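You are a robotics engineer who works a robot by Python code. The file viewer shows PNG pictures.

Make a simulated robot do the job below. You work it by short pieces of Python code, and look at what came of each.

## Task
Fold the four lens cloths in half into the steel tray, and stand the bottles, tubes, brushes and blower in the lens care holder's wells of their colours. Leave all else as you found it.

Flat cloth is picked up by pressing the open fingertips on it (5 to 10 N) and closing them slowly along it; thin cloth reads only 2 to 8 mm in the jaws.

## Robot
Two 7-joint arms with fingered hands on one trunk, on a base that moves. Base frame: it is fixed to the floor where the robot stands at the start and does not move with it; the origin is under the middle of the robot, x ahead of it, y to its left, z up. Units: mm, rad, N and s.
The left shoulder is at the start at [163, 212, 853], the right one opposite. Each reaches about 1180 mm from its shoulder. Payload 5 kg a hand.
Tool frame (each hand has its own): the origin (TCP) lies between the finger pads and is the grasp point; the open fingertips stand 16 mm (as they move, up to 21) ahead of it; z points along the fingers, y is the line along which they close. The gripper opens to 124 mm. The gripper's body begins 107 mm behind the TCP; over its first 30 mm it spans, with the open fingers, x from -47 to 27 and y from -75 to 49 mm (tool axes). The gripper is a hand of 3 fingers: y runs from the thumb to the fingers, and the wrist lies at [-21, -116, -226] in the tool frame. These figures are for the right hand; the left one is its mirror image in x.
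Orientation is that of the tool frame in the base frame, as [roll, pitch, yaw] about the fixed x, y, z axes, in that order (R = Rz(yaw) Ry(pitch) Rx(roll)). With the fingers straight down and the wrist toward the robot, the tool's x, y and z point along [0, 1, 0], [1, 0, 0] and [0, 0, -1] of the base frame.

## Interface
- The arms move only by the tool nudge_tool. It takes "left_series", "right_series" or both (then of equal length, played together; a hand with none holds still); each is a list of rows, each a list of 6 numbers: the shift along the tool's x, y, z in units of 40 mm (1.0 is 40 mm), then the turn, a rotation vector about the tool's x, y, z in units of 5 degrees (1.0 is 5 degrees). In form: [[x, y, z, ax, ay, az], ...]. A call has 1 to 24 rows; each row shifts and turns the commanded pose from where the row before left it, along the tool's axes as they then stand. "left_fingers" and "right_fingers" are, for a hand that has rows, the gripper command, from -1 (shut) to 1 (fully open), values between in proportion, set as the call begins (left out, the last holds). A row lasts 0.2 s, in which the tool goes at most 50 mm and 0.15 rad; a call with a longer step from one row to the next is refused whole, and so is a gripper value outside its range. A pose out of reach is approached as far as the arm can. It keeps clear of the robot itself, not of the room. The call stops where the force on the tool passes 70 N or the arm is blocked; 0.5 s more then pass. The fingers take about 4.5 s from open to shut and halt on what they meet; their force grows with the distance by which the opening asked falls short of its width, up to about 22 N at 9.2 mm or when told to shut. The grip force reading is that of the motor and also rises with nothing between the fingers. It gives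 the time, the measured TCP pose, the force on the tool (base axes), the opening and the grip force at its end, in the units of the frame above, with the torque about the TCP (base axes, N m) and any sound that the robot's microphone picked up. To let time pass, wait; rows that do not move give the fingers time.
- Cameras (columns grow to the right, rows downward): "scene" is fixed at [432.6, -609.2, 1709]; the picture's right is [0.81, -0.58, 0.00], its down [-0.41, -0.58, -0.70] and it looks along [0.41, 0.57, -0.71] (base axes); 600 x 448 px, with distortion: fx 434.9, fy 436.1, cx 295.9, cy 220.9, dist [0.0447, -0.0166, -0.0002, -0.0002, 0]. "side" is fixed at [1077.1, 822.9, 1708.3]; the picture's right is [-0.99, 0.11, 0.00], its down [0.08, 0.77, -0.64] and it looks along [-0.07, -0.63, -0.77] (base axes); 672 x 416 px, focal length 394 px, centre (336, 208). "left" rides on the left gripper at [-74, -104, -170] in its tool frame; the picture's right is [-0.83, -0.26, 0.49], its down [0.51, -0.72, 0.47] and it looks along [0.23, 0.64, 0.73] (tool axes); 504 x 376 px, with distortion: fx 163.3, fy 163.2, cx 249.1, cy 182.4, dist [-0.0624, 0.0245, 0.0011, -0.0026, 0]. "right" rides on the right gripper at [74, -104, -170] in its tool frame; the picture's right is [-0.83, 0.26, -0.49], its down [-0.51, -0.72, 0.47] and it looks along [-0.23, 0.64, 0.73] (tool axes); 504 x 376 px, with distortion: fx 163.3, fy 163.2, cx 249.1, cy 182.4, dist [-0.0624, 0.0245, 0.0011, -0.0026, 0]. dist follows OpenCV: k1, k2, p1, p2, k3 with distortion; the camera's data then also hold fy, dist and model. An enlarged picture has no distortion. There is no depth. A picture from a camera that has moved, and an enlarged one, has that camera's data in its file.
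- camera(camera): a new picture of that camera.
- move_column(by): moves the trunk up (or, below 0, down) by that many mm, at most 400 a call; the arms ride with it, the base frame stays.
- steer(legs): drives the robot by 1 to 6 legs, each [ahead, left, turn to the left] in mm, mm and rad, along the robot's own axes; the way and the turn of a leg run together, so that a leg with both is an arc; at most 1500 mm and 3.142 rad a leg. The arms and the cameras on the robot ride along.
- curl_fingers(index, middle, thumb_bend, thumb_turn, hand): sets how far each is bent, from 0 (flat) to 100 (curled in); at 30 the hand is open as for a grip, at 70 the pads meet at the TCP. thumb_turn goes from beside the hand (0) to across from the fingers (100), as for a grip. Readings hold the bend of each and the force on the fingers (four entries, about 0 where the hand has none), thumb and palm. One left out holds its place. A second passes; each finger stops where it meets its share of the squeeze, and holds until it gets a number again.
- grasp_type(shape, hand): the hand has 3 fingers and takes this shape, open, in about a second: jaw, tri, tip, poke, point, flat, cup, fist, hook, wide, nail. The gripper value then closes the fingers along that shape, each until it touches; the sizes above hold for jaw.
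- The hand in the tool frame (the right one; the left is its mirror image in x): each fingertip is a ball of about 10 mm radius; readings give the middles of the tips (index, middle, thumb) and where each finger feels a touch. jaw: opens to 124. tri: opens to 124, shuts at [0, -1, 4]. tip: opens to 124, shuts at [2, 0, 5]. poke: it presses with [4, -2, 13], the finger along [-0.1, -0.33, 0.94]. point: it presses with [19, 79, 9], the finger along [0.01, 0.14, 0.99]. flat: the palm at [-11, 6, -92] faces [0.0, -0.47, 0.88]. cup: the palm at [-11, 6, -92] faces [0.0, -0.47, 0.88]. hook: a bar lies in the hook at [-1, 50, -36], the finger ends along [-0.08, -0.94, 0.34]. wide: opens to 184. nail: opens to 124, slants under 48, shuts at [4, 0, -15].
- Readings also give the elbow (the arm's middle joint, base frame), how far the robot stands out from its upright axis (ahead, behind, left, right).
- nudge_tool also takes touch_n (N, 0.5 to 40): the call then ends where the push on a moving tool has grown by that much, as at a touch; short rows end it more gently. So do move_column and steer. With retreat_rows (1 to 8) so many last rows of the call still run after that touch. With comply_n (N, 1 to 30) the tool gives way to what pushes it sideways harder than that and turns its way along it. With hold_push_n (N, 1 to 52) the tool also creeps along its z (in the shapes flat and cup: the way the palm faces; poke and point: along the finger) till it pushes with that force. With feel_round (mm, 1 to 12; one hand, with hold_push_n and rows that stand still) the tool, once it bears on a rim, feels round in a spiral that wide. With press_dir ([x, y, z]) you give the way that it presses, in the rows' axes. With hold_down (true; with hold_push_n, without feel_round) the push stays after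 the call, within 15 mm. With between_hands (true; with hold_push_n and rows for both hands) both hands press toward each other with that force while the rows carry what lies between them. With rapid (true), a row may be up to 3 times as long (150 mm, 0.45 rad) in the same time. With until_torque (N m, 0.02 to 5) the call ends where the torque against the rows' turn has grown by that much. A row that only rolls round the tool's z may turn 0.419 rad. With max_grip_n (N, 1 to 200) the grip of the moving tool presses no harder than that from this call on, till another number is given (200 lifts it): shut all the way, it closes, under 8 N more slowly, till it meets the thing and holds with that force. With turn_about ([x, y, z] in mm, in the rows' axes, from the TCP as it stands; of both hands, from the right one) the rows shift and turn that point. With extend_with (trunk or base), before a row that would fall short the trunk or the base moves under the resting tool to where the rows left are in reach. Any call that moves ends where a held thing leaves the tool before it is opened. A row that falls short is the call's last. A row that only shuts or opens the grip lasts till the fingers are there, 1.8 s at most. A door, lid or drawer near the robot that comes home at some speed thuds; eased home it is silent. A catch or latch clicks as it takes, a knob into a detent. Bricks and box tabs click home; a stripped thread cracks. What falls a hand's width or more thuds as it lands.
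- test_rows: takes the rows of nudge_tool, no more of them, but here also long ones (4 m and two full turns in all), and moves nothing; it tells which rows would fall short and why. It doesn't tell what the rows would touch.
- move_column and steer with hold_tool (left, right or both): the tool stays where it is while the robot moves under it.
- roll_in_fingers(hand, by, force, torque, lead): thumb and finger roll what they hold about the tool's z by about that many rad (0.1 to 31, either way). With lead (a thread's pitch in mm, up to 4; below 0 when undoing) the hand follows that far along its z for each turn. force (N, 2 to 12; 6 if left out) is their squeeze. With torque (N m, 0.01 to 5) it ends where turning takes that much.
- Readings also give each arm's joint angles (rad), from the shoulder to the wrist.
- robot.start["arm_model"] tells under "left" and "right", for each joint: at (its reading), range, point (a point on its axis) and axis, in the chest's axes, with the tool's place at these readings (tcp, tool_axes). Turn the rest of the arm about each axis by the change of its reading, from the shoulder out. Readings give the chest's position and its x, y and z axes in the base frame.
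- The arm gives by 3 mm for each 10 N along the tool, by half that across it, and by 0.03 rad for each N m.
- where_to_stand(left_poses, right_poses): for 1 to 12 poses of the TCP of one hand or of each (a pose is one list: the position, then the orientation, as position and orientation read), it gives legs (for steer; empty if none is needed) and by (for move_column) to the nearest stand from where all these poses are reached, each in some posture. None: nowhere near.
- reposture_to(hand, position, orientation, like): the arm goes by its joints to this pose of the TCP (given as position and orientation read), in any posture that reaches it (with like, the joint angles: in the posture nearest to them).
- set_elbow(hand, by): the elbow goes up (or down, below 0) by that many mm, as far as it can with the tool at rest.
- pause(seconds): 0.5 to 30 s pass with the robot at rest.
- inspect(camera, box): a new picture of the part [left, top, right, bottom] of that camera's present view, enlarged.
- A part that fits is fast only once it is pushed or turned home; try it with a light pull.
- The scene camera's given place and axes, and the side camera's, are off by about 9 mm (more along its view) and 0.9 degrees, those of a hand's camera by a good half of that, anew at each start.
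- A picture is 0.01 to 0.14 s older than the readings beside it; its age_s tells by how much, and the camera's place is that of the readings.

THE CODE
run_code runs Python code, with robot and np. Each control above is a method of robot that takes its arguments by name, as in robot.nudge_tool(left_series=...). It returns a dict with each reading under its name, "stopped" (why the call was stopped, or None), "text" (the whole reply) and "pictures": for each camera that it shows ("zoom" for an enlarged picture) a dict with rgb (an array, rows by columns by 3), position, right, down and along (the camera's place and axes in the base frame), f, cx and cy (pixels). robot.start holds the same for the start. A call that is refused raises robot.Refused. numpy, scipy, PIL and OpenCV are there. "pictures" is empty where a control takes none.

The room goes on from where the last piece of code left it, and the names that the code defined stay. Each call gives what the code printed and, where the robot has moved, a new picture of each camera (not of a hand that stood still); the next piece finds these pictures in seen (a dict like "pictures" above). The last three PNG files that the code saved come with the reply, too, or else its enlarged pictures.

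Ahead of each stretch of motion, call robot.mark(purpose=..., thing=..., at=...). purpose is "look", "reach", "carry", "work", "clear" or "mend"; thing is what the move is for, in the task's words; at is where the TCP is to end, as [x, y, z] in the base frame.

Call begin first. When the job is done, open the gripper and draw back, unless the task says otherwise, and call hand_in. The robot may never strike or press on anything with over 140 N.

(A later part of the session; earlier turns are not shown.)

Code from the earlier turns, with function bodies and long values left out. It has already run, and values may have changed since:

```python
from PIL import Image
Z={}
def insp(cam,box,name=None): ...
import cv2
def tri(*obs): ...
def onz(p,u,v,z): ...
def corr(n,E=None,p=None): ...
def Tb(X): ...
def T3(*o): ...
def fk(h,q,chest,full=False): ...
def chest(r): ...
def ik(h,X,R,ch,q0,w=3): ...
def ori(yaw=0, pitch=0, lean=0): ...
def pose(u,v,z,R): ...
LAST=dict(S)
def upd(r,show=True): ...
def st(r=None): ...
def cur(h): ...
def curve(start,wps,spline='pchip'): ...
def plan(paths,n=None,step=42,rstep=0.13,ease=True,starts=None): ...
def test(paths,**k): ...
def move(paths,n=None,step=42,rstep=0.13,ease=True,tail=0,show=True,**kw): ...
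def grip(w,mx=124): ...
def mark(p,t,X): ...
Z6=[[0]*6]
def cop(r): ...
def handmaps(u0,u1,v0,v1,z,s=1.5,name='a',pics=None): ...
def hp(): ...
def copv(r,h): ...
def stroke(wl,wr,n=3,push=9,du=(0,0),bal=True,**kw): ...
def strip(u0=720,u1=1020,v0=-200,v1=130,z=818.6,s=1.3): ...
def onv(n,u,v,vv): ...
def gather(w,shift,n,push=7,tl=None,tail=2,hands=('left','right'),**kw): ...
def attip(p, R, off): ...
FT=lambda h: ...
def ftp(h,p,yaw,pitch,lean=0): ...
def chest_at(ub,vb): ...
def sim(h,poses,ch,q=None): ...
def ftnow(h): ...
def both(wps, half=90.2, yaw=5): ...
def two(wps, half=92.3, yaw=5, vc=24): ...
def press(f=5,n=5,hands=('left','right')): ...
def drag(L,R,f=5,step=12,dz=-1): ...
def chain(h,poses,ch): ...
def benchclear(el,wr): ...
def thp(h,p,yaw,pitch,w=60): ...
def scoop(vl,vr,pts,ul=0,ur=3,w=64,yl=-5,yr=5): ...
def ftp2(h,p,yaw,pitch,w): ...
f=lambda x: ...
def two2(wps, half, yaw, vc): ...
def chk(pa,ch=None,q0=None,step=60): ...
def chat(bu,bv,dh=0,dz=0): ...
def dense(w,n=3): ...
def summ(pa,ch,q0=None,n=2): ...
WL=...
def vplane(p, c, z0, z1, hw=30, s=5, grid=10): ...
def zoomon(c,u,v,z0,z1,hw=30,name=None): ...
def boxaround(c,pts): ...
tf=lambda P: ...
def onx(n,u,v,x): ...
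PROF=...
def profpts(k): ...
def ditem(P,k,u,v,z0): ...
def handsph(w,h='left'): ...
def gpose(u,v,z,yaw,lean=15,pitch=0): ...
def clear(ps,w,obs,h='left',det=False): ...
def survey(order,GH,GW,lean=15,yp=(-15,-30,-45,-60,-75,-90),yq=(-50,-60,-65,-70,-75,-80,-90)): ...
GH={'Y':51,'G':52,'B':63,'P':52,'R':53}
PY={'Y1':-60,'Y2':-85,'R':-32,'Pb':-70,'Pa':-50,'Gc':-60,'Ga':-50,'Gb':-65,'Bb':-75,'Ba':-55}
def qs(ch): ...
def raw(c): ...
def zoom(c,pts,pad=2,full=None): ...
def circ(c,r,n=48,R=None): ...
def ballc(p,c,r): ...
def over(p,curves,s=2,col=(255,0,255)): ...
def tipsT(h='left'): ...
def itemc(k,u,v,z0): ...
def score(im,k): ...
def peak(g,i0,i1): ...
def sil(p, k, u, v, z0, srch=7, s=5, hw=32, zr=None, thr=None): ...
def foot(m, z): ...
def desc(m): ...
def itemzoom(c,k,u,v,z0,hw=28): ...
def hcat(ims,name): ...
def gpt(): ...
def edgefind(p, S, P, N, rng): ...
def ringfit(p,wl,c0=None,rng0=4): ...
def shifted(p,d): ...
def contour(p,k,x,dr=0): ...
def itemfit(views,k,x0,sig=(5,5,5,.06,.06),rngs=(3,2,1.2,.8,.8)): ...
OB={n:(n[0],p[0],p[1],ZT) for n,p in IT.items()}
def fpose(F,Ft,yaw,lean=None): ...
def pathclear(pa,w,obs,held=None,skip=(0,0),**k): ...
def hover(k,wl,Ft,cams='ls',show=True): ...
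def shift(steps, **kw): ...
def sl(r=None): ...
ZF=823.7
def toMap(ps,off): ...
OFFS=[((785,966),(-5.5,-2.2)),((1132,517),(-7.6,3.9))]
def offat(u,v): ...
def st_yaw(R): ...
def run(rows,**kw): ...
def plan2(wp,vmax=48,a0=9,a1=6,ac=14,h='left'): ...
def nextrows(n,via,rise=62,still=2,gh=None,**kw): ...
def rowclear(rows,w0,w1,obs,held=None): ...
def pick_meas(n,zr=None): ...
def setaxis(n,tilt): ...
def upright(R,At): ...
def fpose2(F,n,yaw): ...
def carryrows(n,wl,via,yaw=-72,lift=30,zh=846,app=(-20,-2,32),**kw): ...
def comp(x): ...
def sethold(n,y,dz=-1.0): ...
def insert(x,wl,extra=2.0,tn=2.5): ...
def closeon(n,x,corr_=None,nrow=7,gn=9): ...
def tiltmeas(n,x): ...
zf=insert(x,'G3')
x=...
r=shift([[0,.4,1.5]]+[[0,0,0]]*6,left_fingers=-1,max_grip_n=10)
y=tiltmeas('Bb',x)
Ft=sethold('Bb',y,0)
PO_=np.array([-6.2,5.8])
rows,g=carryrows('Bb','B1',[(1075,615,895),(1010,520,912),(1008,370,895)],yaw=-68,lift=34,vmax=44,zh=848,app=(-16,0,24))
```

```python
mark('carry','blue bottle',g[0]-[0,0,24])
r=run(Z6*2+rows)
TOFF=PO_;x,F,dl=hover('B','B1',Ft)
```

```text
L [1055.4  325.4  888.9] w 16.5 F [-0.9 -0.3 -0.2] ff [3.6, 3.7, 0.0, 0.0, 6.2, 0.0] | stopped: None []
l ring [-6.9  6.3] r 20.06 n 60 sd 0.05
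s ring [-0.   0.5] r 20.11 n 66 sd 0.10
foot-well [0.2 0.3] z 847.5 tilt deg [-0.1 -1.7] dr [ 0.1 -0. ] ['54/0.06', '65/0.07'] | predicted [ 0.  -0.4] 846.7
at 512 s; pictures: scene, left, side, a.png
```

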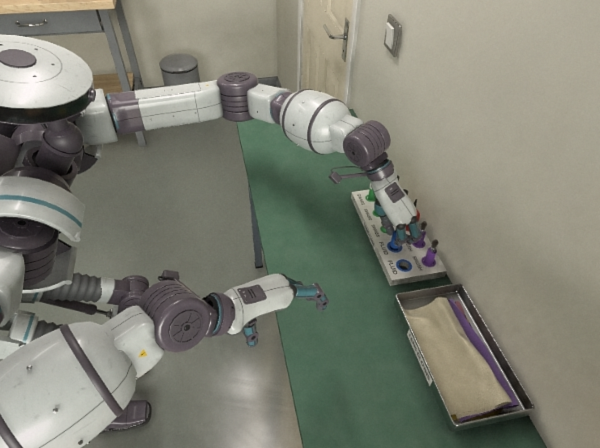

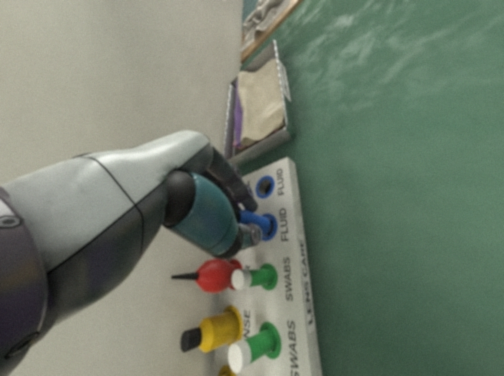

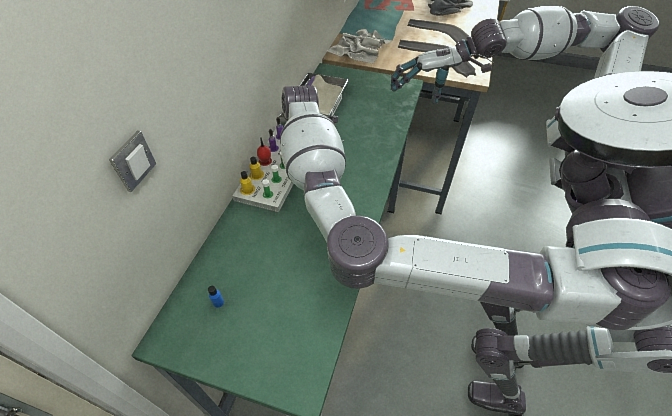

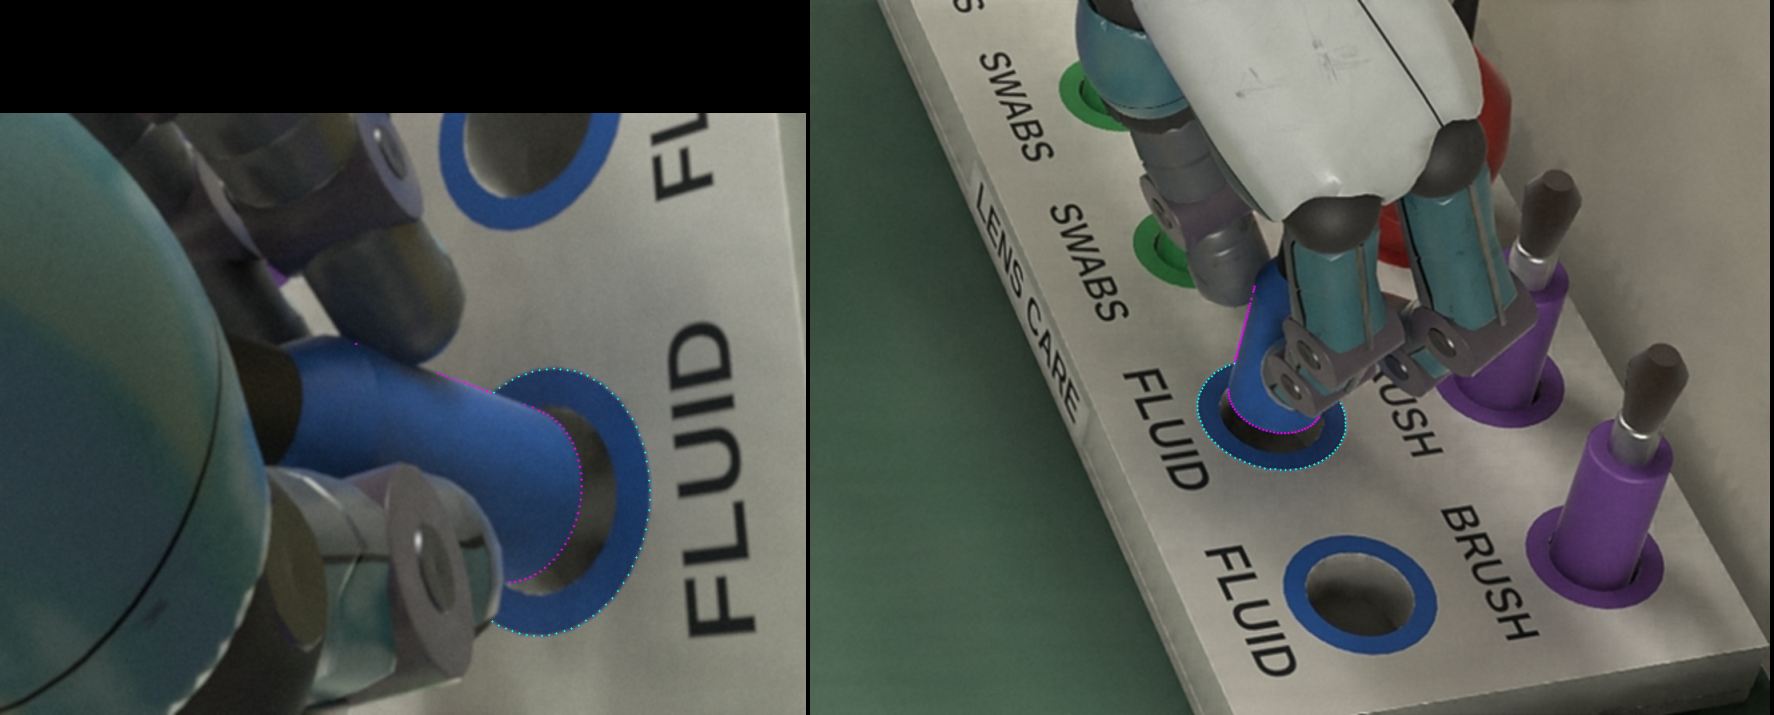

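```python
zf=insert(x,'B1')
OB['wB1']=('B',*WL['B1'],ZF);OFFS.append(((1066,323),(-6.9,6.3)))
PY['Ba']=-62;GH['B']=40
if zf<826:
    rows,g=nextrows('Ba',[(1045,420,950),(1038,740,940)],rise=60,still=2)
    d=rowclear(rows,16,48,OB);t=robot.test_rows(left_series=rows)['text'].split('\n')[0];print(t)
    if t.startswith('every') and all(c>=8 for n,(c,i) in d.items() if i>1):
        mark('reach','second blue bottle',g[0])
        r=run(rows,left_fingers=grip(48))
        x=pick_meas('Ba');comp(x)
```

```text
L [1054.2  325.4  865. ] w 17.3 F [-1.  -0.1  0.4] ff [4.8, 3.9, 0.0, 0.0, 6.7, 0.1] | stopped: stopped in row 8 (left hand): the force on the tool changed by as much as was asked; the commanded pose now lies on the row's line, as far along as the tool got []
moved [ -1.2  -0.  -23.9] wanted [-0.2 -0.3] foot z 823.6
22 rows; hand {'holder': (7, 0), 'wG3': (17, 3), 'wB1': (-1, 0), 'Ba': (13, 21)} held 
every row is in reach
L [1038.5  865.2  862.9] w 46.2 F [-0.7 -0.2  0.1] ff [0.1, 0.0, 0.0, 0.1, 0.1, 0.1] | stopped: None []
Ba foot-map [-7.1  1. ] foot-grip [-2.3 -1.1] dr 0.23 ['121/0.04'] grip z 41.6
foot-grip in tool x,y: -2.5 -0.1
at 520 s; pictures: scene, left, side, a.png
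```

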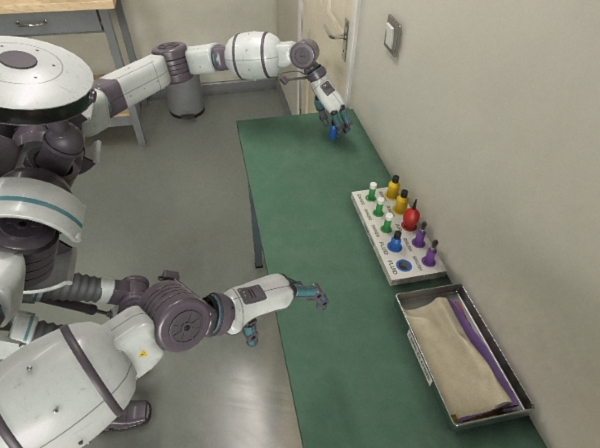

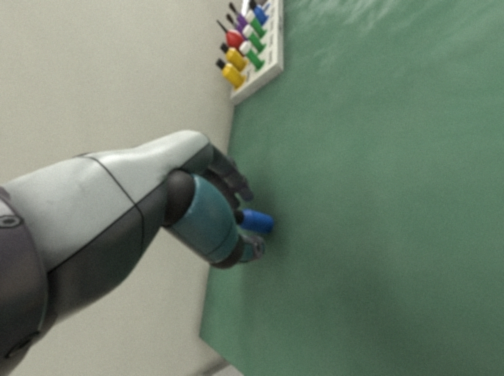

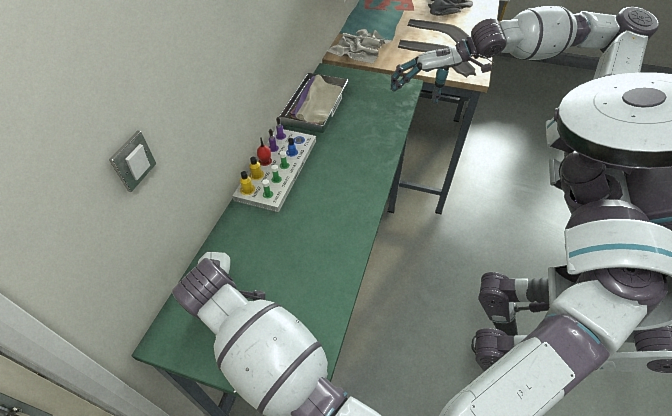

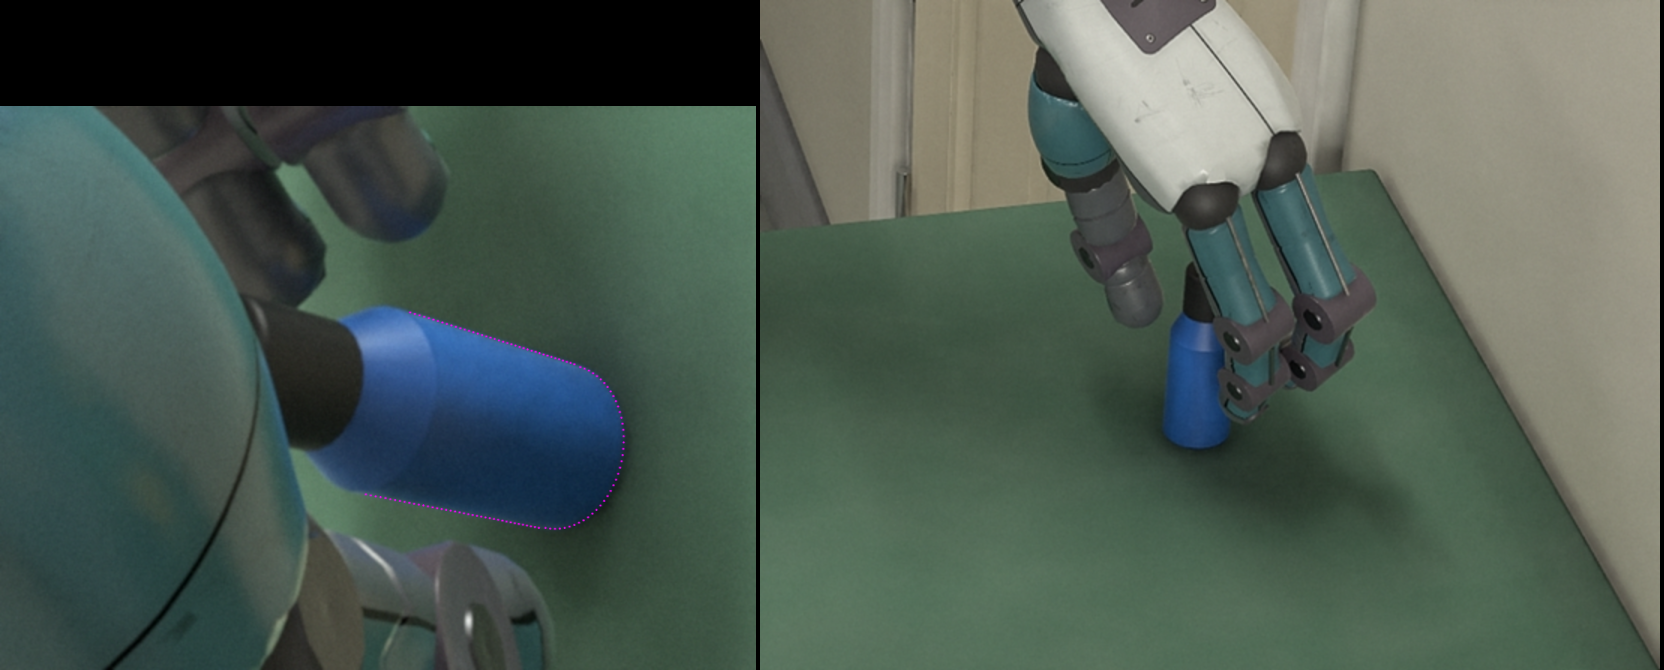

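```python
r=shift([[-1.8,-.9,-3.2]]+[[0,0,0]]*8,left_fingers=-1,max_grip_n=10);sl(r);print(LAST.get('left_touch'),LAST['left_fingertips']);OB.pop('Ba')
y=tiltmeas('Ba',x)
Ft=sethold('Ba',y,0)
PO_=np.array([-6.4,6.6]);ZO=.8
rows,g=carryrows('Ba','B2',[(1015,730,890),(995,520,905),(1005,310,890)],yaw=-68,lift=30,vmax=48,zh=848,app=(-16,0,24))
d=rowclear(rows,15,15,OB,('B',Ft))
print({k:round(v) for k,v in clear(toMap((g[0]-[0,0,24],g[1]),PO_),34,OB,det=True).items() if v<30})
if np.degrees(np.hypot(*y[3:5]))<6 and LAST['left_width']>12 and all(c>=8 for c,i in d.values()):
    mark('carry','second blue bottle',g[0]-[0,0,24])
    r=run(rows)
    TOFF=PO_;x,F,dl=hover('B','B2',Ft)
```

```text
L [1036.7  864.2  860.1] w 17.9 F [-1.  -0.3  0.4] ff [2.3, 2.1, 0.1, 0.0, 4.5, 0.1] | stopped: None []
[[-4.3, 8.7, 7.1], [12.3, 11.7, 3.6], [1.7, -12.9, 4.4]] [[-7.9, 14.5, 4.9], [16.2, 19.1, 4.4], [0.2, -21.0, 3.3]]
foot [-0.7  0.7  0.5] tilt [2.5 0.1] ['65/0.07', '100/0.08']
Ft [-7.  -1.8 41.7]
21 rows; hand {} held (35, 'wB1', 15)
{'holder': 8, 'wP2': 29, 'wB1': 18}
L [1055.   261.8  890.7] w 16.9 F [-0.7 -0.1 -0.3] ff [3.3, 4.1, 0.0, 0.1, 6.2, 0.0] | stopped: None []
l ring [-6.4  6.8] r 20.05 n 62 sd 0.06
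s ring [0.5 0.7] r 20.10 n 65 sd 0.07
foot-well [1.1 0.4] z 849.3 tilt deg [-2.   0.2] dr [0. 0.] ['53/0.07', '60/0.08'] | predicted [ 0.1 -0.3] 848.7
at 527 s; pictures: scene, left, side, b.png, a.png
```

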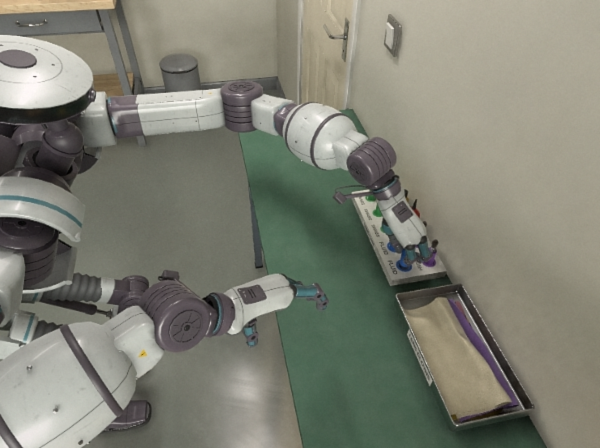

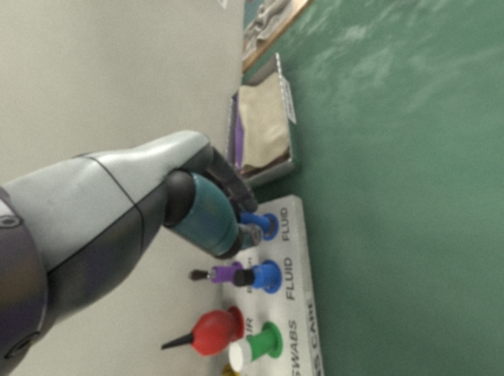

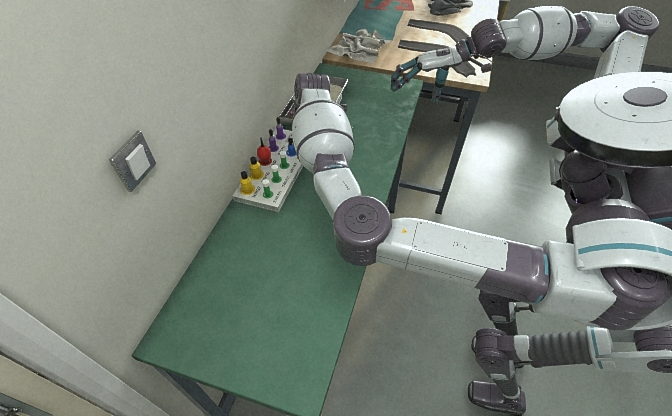

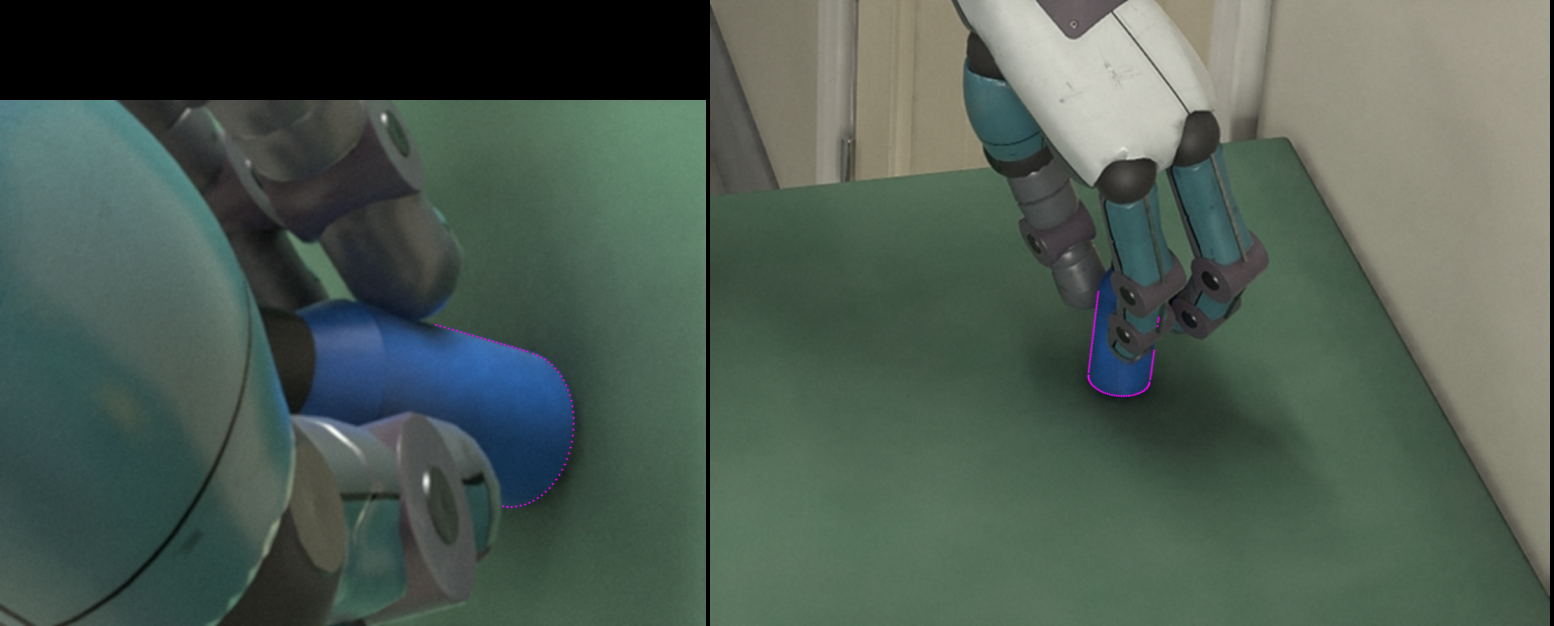

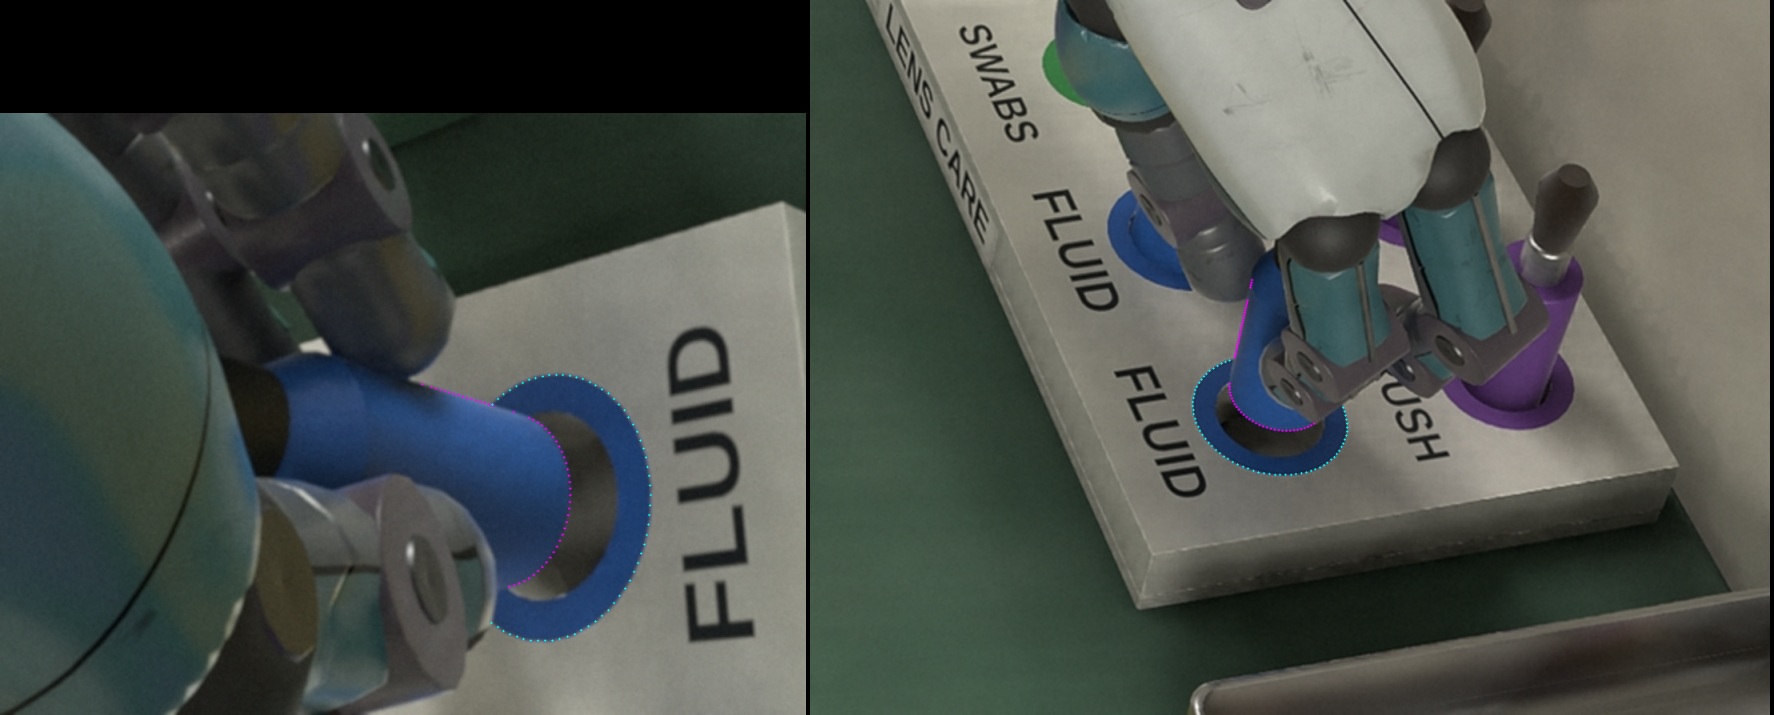

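```python
zf=insert(x,'B2')
OB['wB2']=('B',*WL['B2'],ZF)
a=insp('scene',[385,275,545,435],'s120');Image.fromarray(a['rgb']).resize((1200,894),Image.LANCZOS).save('a.png')
b=insp('left',[205,70,305,190],'l120');c=insp('scene',[440,385,530,435],'s121')
hcat([cv2.resize(b['rgb'],None,fx=1.6,fy=1.6,interpolation=cv2.INTER_CUBIC),cv2.resize(c['rgb'],None,fx=1.35,fy=1.35,interpolation=cv2.INTER_CUBIC)],'b')
```

```text
L [1054.1  261.   865.3] w 16.3 F [-0.7 -0.3  0.7] ff [2.8, 5.0, 0.0, 0.1, 7.1, 0.0] | stopped: stopped in row 8 (left hand): the force on the tool changed by as much as was asked; the commanded pose now lies on the row's line, as far along as the tool got []
moved [ -1.   -0.8 -25.4] wanted [-1.1 -0.4] foot z 823.9
at 530 s; pictures: scene, left, side, l120.png, s121.png, b.png
```

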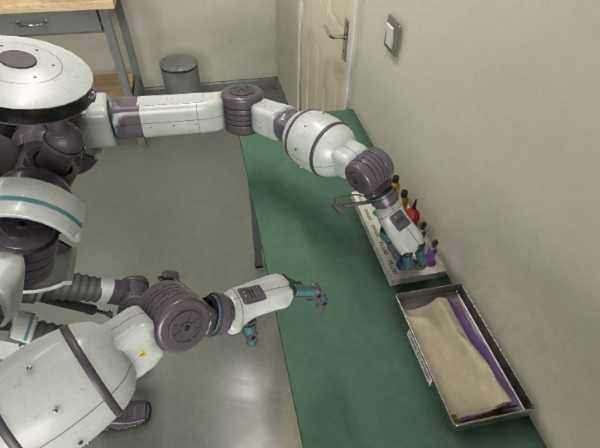

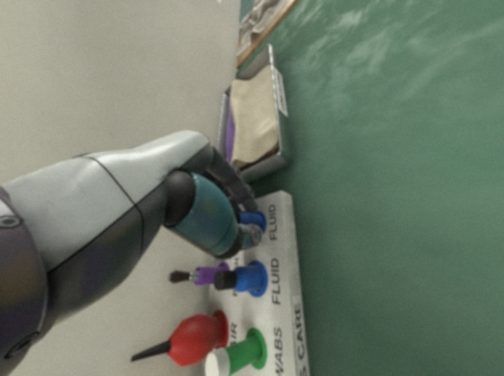

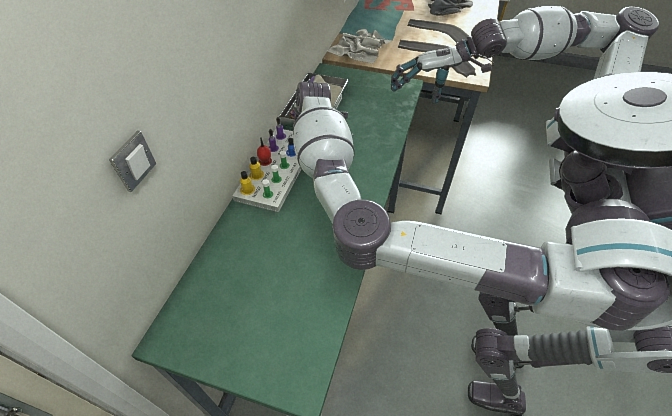

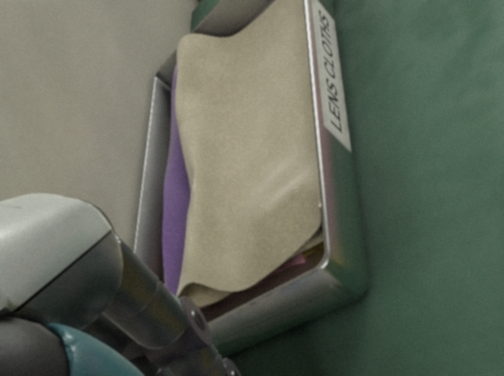

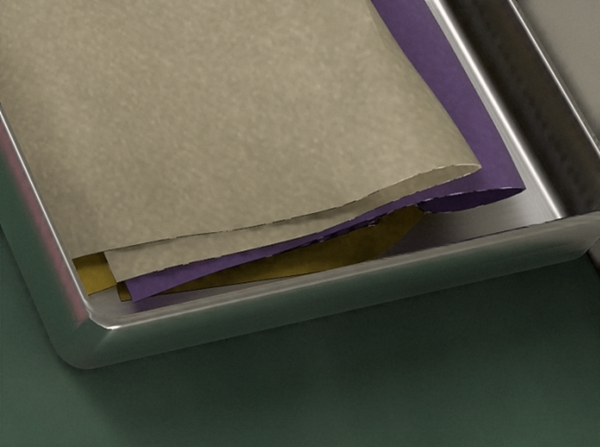

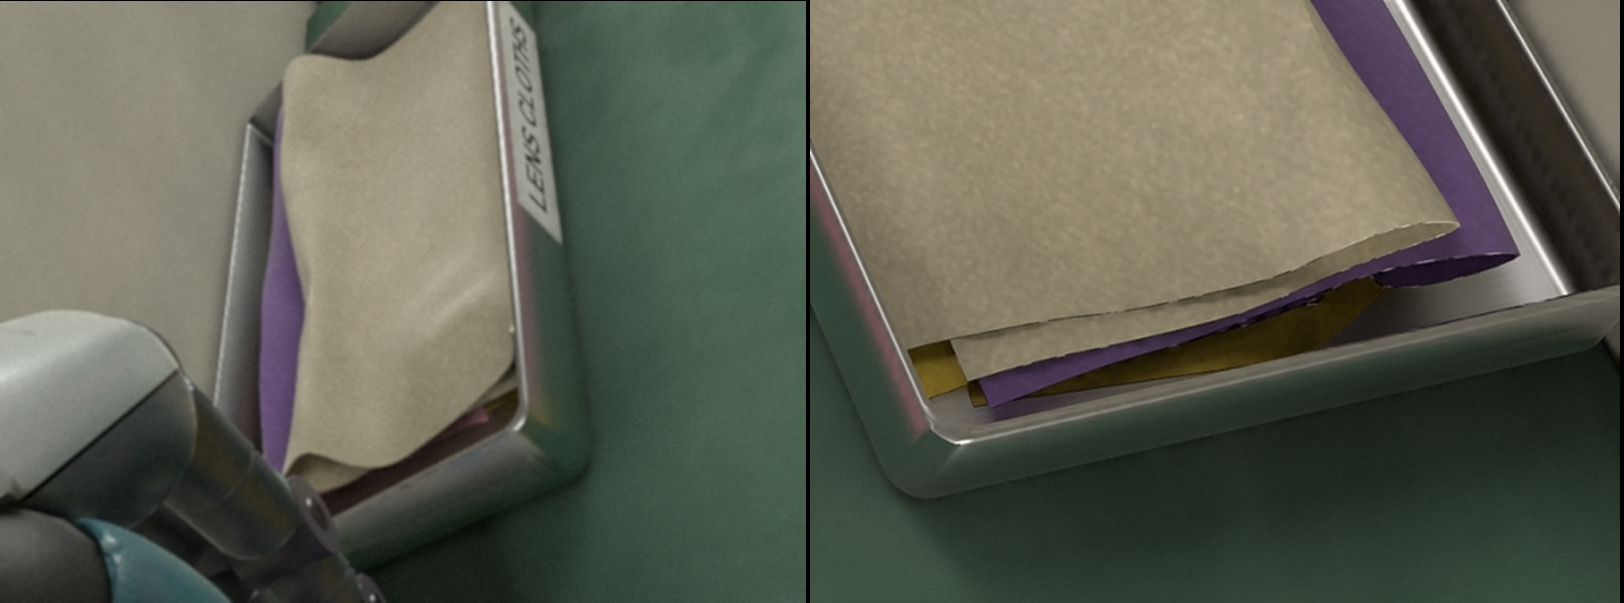

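```python
def T3s(a,b,dl):
    X,e=tri((shifted(corr(a[0]),-np.array(dl)),a[1],a[2]),(corr(b[0]),b[1],b[2]));return np.round(Tb(X),1),e
print('cream right fold end',T3s(('l120',183,37),('s121',478,167),dl))
print('rim far right',T3s(('l120',157,76),('s121',598,222),dl))
print('cream left loop top',T3s(('l120',193,283),('s120',232,82),dl))
im=Z['s120']['rgb'];Image.fromarray(im).resize((1200,894),Image.LANCZOS).save('a.png')
for z in(845,855,865,875): print(z,np.round(Tb(onz(shifted(corr('l120'),-dl),183,37,z))),np.round(Tb(onz(corr('s121'),478,167,z))),np.round(Tb(onz(corr('s121'),524,189,z))))
```

```text
cream right fold end (array([1126.6, -112.3,  862.9]), [4.2, 4.2])
rim far right (array([1169.8, -125.7,  848.7]), [4.5, 4.5])
cream left loop top (array([1105.4,  133.1,  845.8]), [2.9, 2.9])
845 [1146. -159.  845.] [1142. -105.  845.] [1151. -114.  845.]
855 [1132. -130.  855.] [1136. -108.  855.] [1145. -117.  855.]
865 [1117. -101.  865.] [1130. -111.  865.] [1139. -120.  865.]
875 [1102.  -72.  875.] [1124. -114.  875.] [1134. -123.  875.]
at 530 s; pictures: a.png
```

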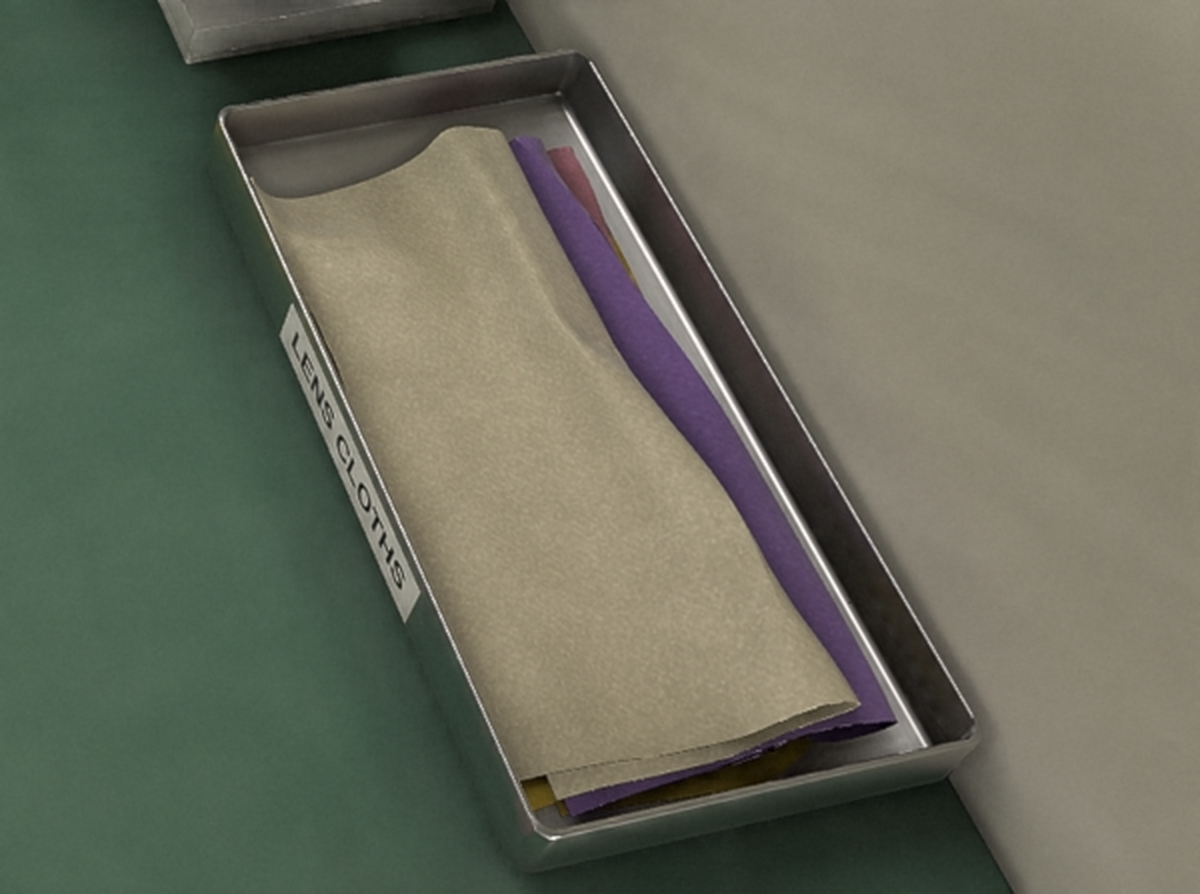

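```python
X,R=cur('left')
wp=[(X+[0,0,32],R),(X+[-4,0,62],R),((980,330,975),ori(-55,4,10)),((840,600,990),ori(-30,14,3)),((730,760,990),ori(-16,20,0))]
rows=Z6*2+plan2(wp,vmax=46)
d=rowclear(rows,16,124,OB);t=robot.test_rows(left_series=rows)['text'].split('\n')[0];print(t)
if t.startswith('every') and all(c>=8 for n,(c,i) in d.items() if i>1):
    mark('clear','second blue bottle',wp[-1][0])
    r=run(rows,left_fingers=1,max_grip_n=200);st()
    a=insp('scene',[335,155,465,295],'s130');b=insp('side',[215,105,335,220],'d130');c=insp('side',[268,62,362,140],'d131')
```

```text
23 rows; hand {'holder': (8, 1), 'wB1': (18, 1), 'wB2': (-1, 0)} held 
left hand would fall short: row 21, 22 (row 21: joint 4 at its end (1 is at the shoulder); short by 6.0 mm and 0.017 rad; the last pose is in reach with the trunk moved by -100.0 mm; with extend_with the robot looks for a place from which the rows are in reach)
at 530 s; pictures: scene, side
```

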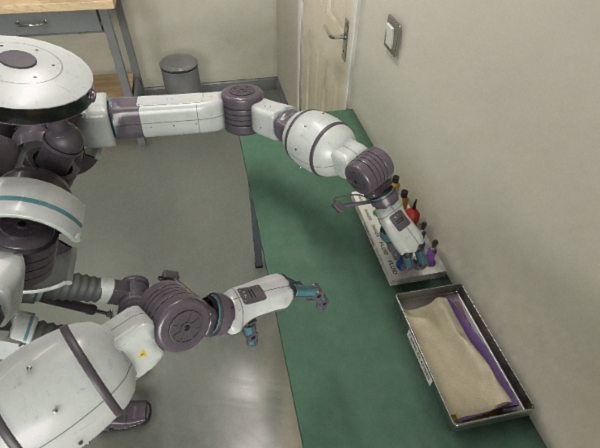

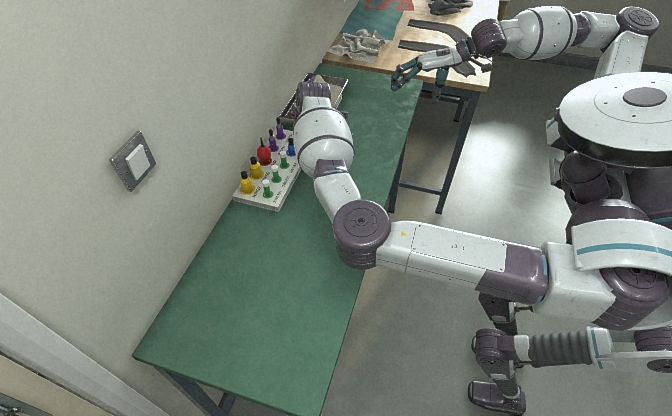

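```python
wp=[(X+[0,0,32],R),(X+[-4,0,62],R),((985,330,975),ori(-55,4,10)),((865,580,990),ori(-32,9,4)),((785,750,990),ori(-18,12,0))]
rows=Z6*2+plan2(wp,vmax=46)
d=rowclear(rows,16,124,OB);t=robot.test_rows(left_series=rows)['text'].split('\n')[0];print(t)
if t.startswith('every') and all(c>=8 for n,(c,i) in d.items() if i>1):
    mark('clear','second blue bottle',wp[-1][0])
    r=run(rows,left_fingers=1);st()
    a=insp('scene',[335,155,465,295],'s130');b=insp('side',[215,105,335,220],'d130');c=insp('side',[268,62,362,140],'d131')
```

```text
22 rows; hand {'holder': (8, 1), 'wB1': (18, 1), 'wB2': (-1, 0)} held 
every row is in reach
L [784.6 749.7 990. ] w 118.2 F [-0.4 -0.3 -0.2] ff [0.0, 0.0, 0.0, 0.0, 0.0, 0.1] | stopped: None []
['']
l [784.6 749.7 990. ] rot [  0.1 -12.  -17.9] w 118.2 g 0.0 F [-0.4 -0.3 -0.2] ff [0.0, 0.0, 0.0, 0.0, 0.0, 0.1] elb [ 392. 1170. 1076.] q [2.23, 1.33, -1.24, 2.35, 1.24, -1.16, 0.78]
r [723.9  79.8 980.9] rot [ -0.2 -19.9  14.2] w 119.1 g 0.1 F [-0.1 -0.5  0.8] ff [0.0, 0.0, 0.1, 0.0, 0.0, 0.0] elb [ 149. -175. 1136.] q [1.79, 1.91, -0.99, 2.38, 1.42, -0.65, 0.46]
t 537.2 base [148.6 501.2] -0.419 chest [ 237.6  498.9 1075.5]
at 537 s; pictures: scene, left, side, s130.png, d130.png, d131.png
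```

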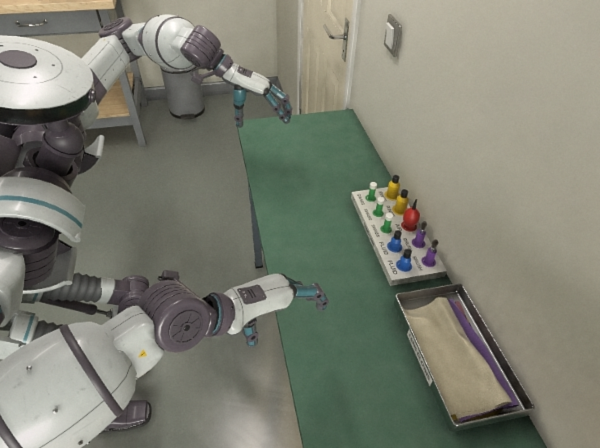

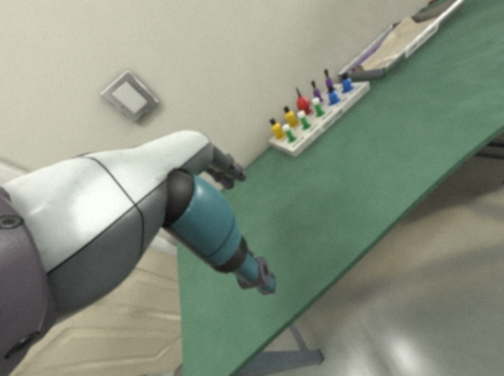

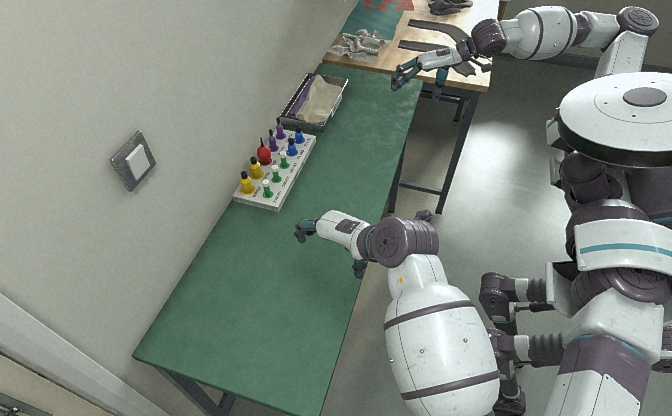

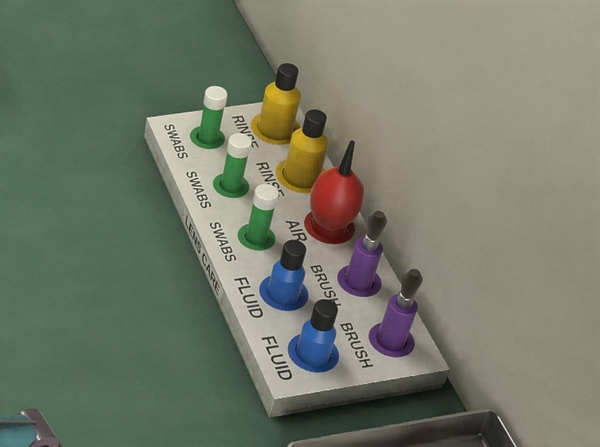

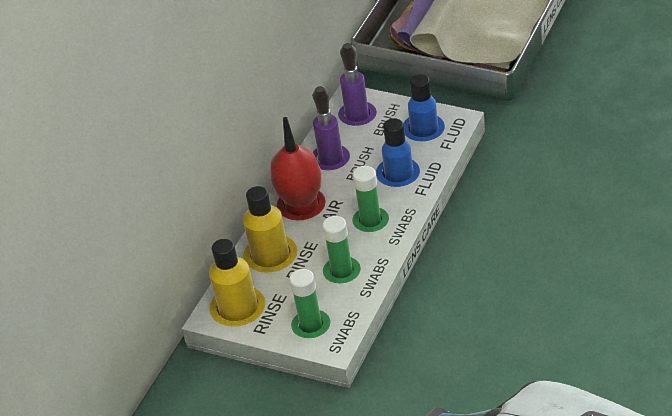

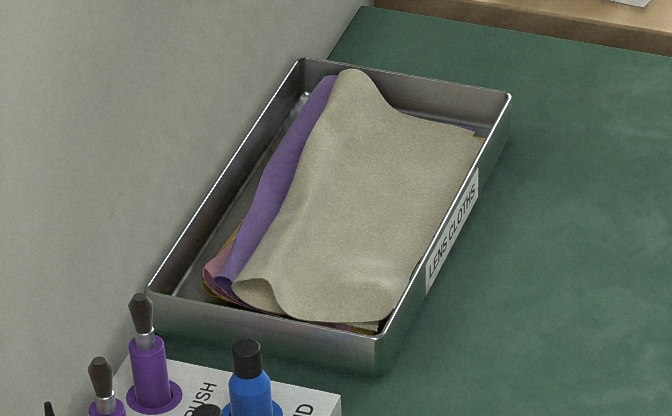

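```python
tops={'G1':((216,93),(302,279)),'G2':((240,141),(335,226)),'G3':((266,192),(365,175)),'B1':((295,247),(394,126)),'B2':((326,306),(420,82)),'Y1':((288,70),(224,247)),'Y2':((316,116),(258,196)),'R':((351,142),(285,118)),'P1':((379,214),(320,90)),'P2':((415,273),(348,47))}
for k,(a,b) in tops.items():
    P_,e=T3(('s130',*a),('d130',*b));print(k,np.round(P_[:2]-WL[k],1),'top above expected seat %.1f'%(P_[2]-ZF-PROF[k[0]][-1][0]),e[0])
insp('side',[296,66,326,92],'d132')
print('hump',T3(('s121',455,168),('d131',352,70)),T3(('s121',478,167),('d131',340,72)))
ims=[]
for c in('scene','side'):
    a=robot.start['pictures'][c]['rgb'];b=robot.camera(camera=c)['pictures'][c]['rgb'];ims.append(np.hstack([a,b]))
Image.fromarray(ims[0]).save('a.png');Image.fromarray(ims[1]).save('b.png')
```

```text
G1 [ 0.3 -0.4] top above expected seat -1.0 0.2
G2 [-0.2  0.2] top above expected seat -1.7 0.5
G3 [-0.1  0.6] top above expected seat -1.3 0.4
B1 [-0.7  0.3] top above expected seat -1.0 0.6
B2 [-0.   1.4] top above expected seat -1.0 0.8
Y1 [-1.1 -0.4] top above expected seat -1.9 0.2
Y2 [-0.1  1.5] top above expected seat -2.6 0.9
R [-0.3  0.6] top above expected seat -0.9 0.4
P1 [-0.4  0.9] top above expected seat -1.7 0.3
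P2 [0.9 1.2] top above expected seat -2.3 0.6
hump (array([1126.8, -108.5,  859.2]), [0.1, 0.1]) (array([1135.9, -108.4,  855.7]), [0.5, 0.5])
at 537 s; pictures: d132.png, a.png, b.png
```

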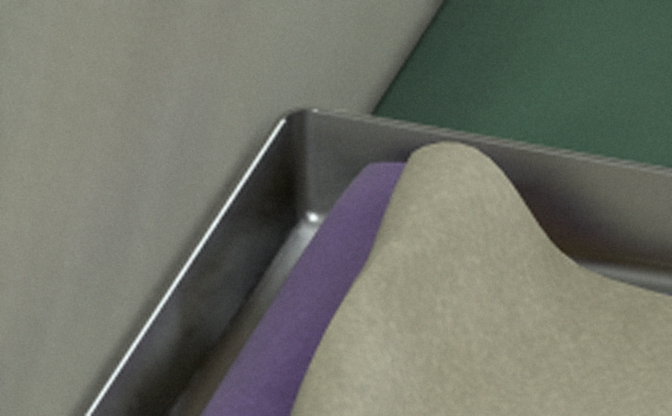

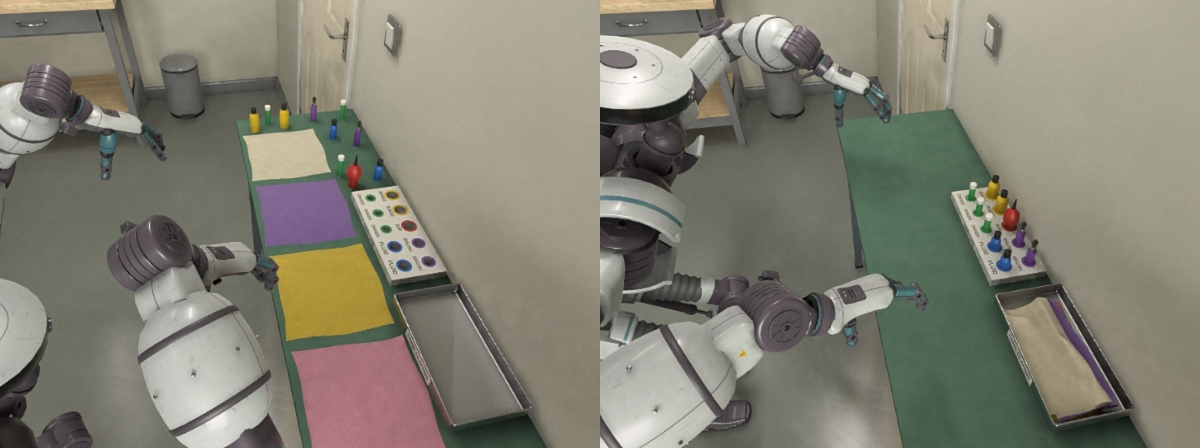

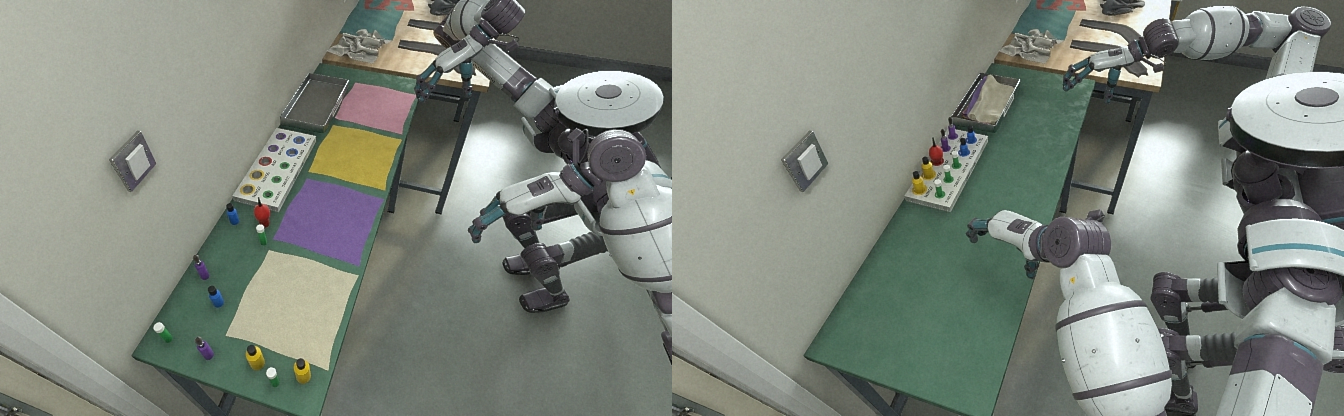

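Request:
hand_in()

```text
Handed in.
```

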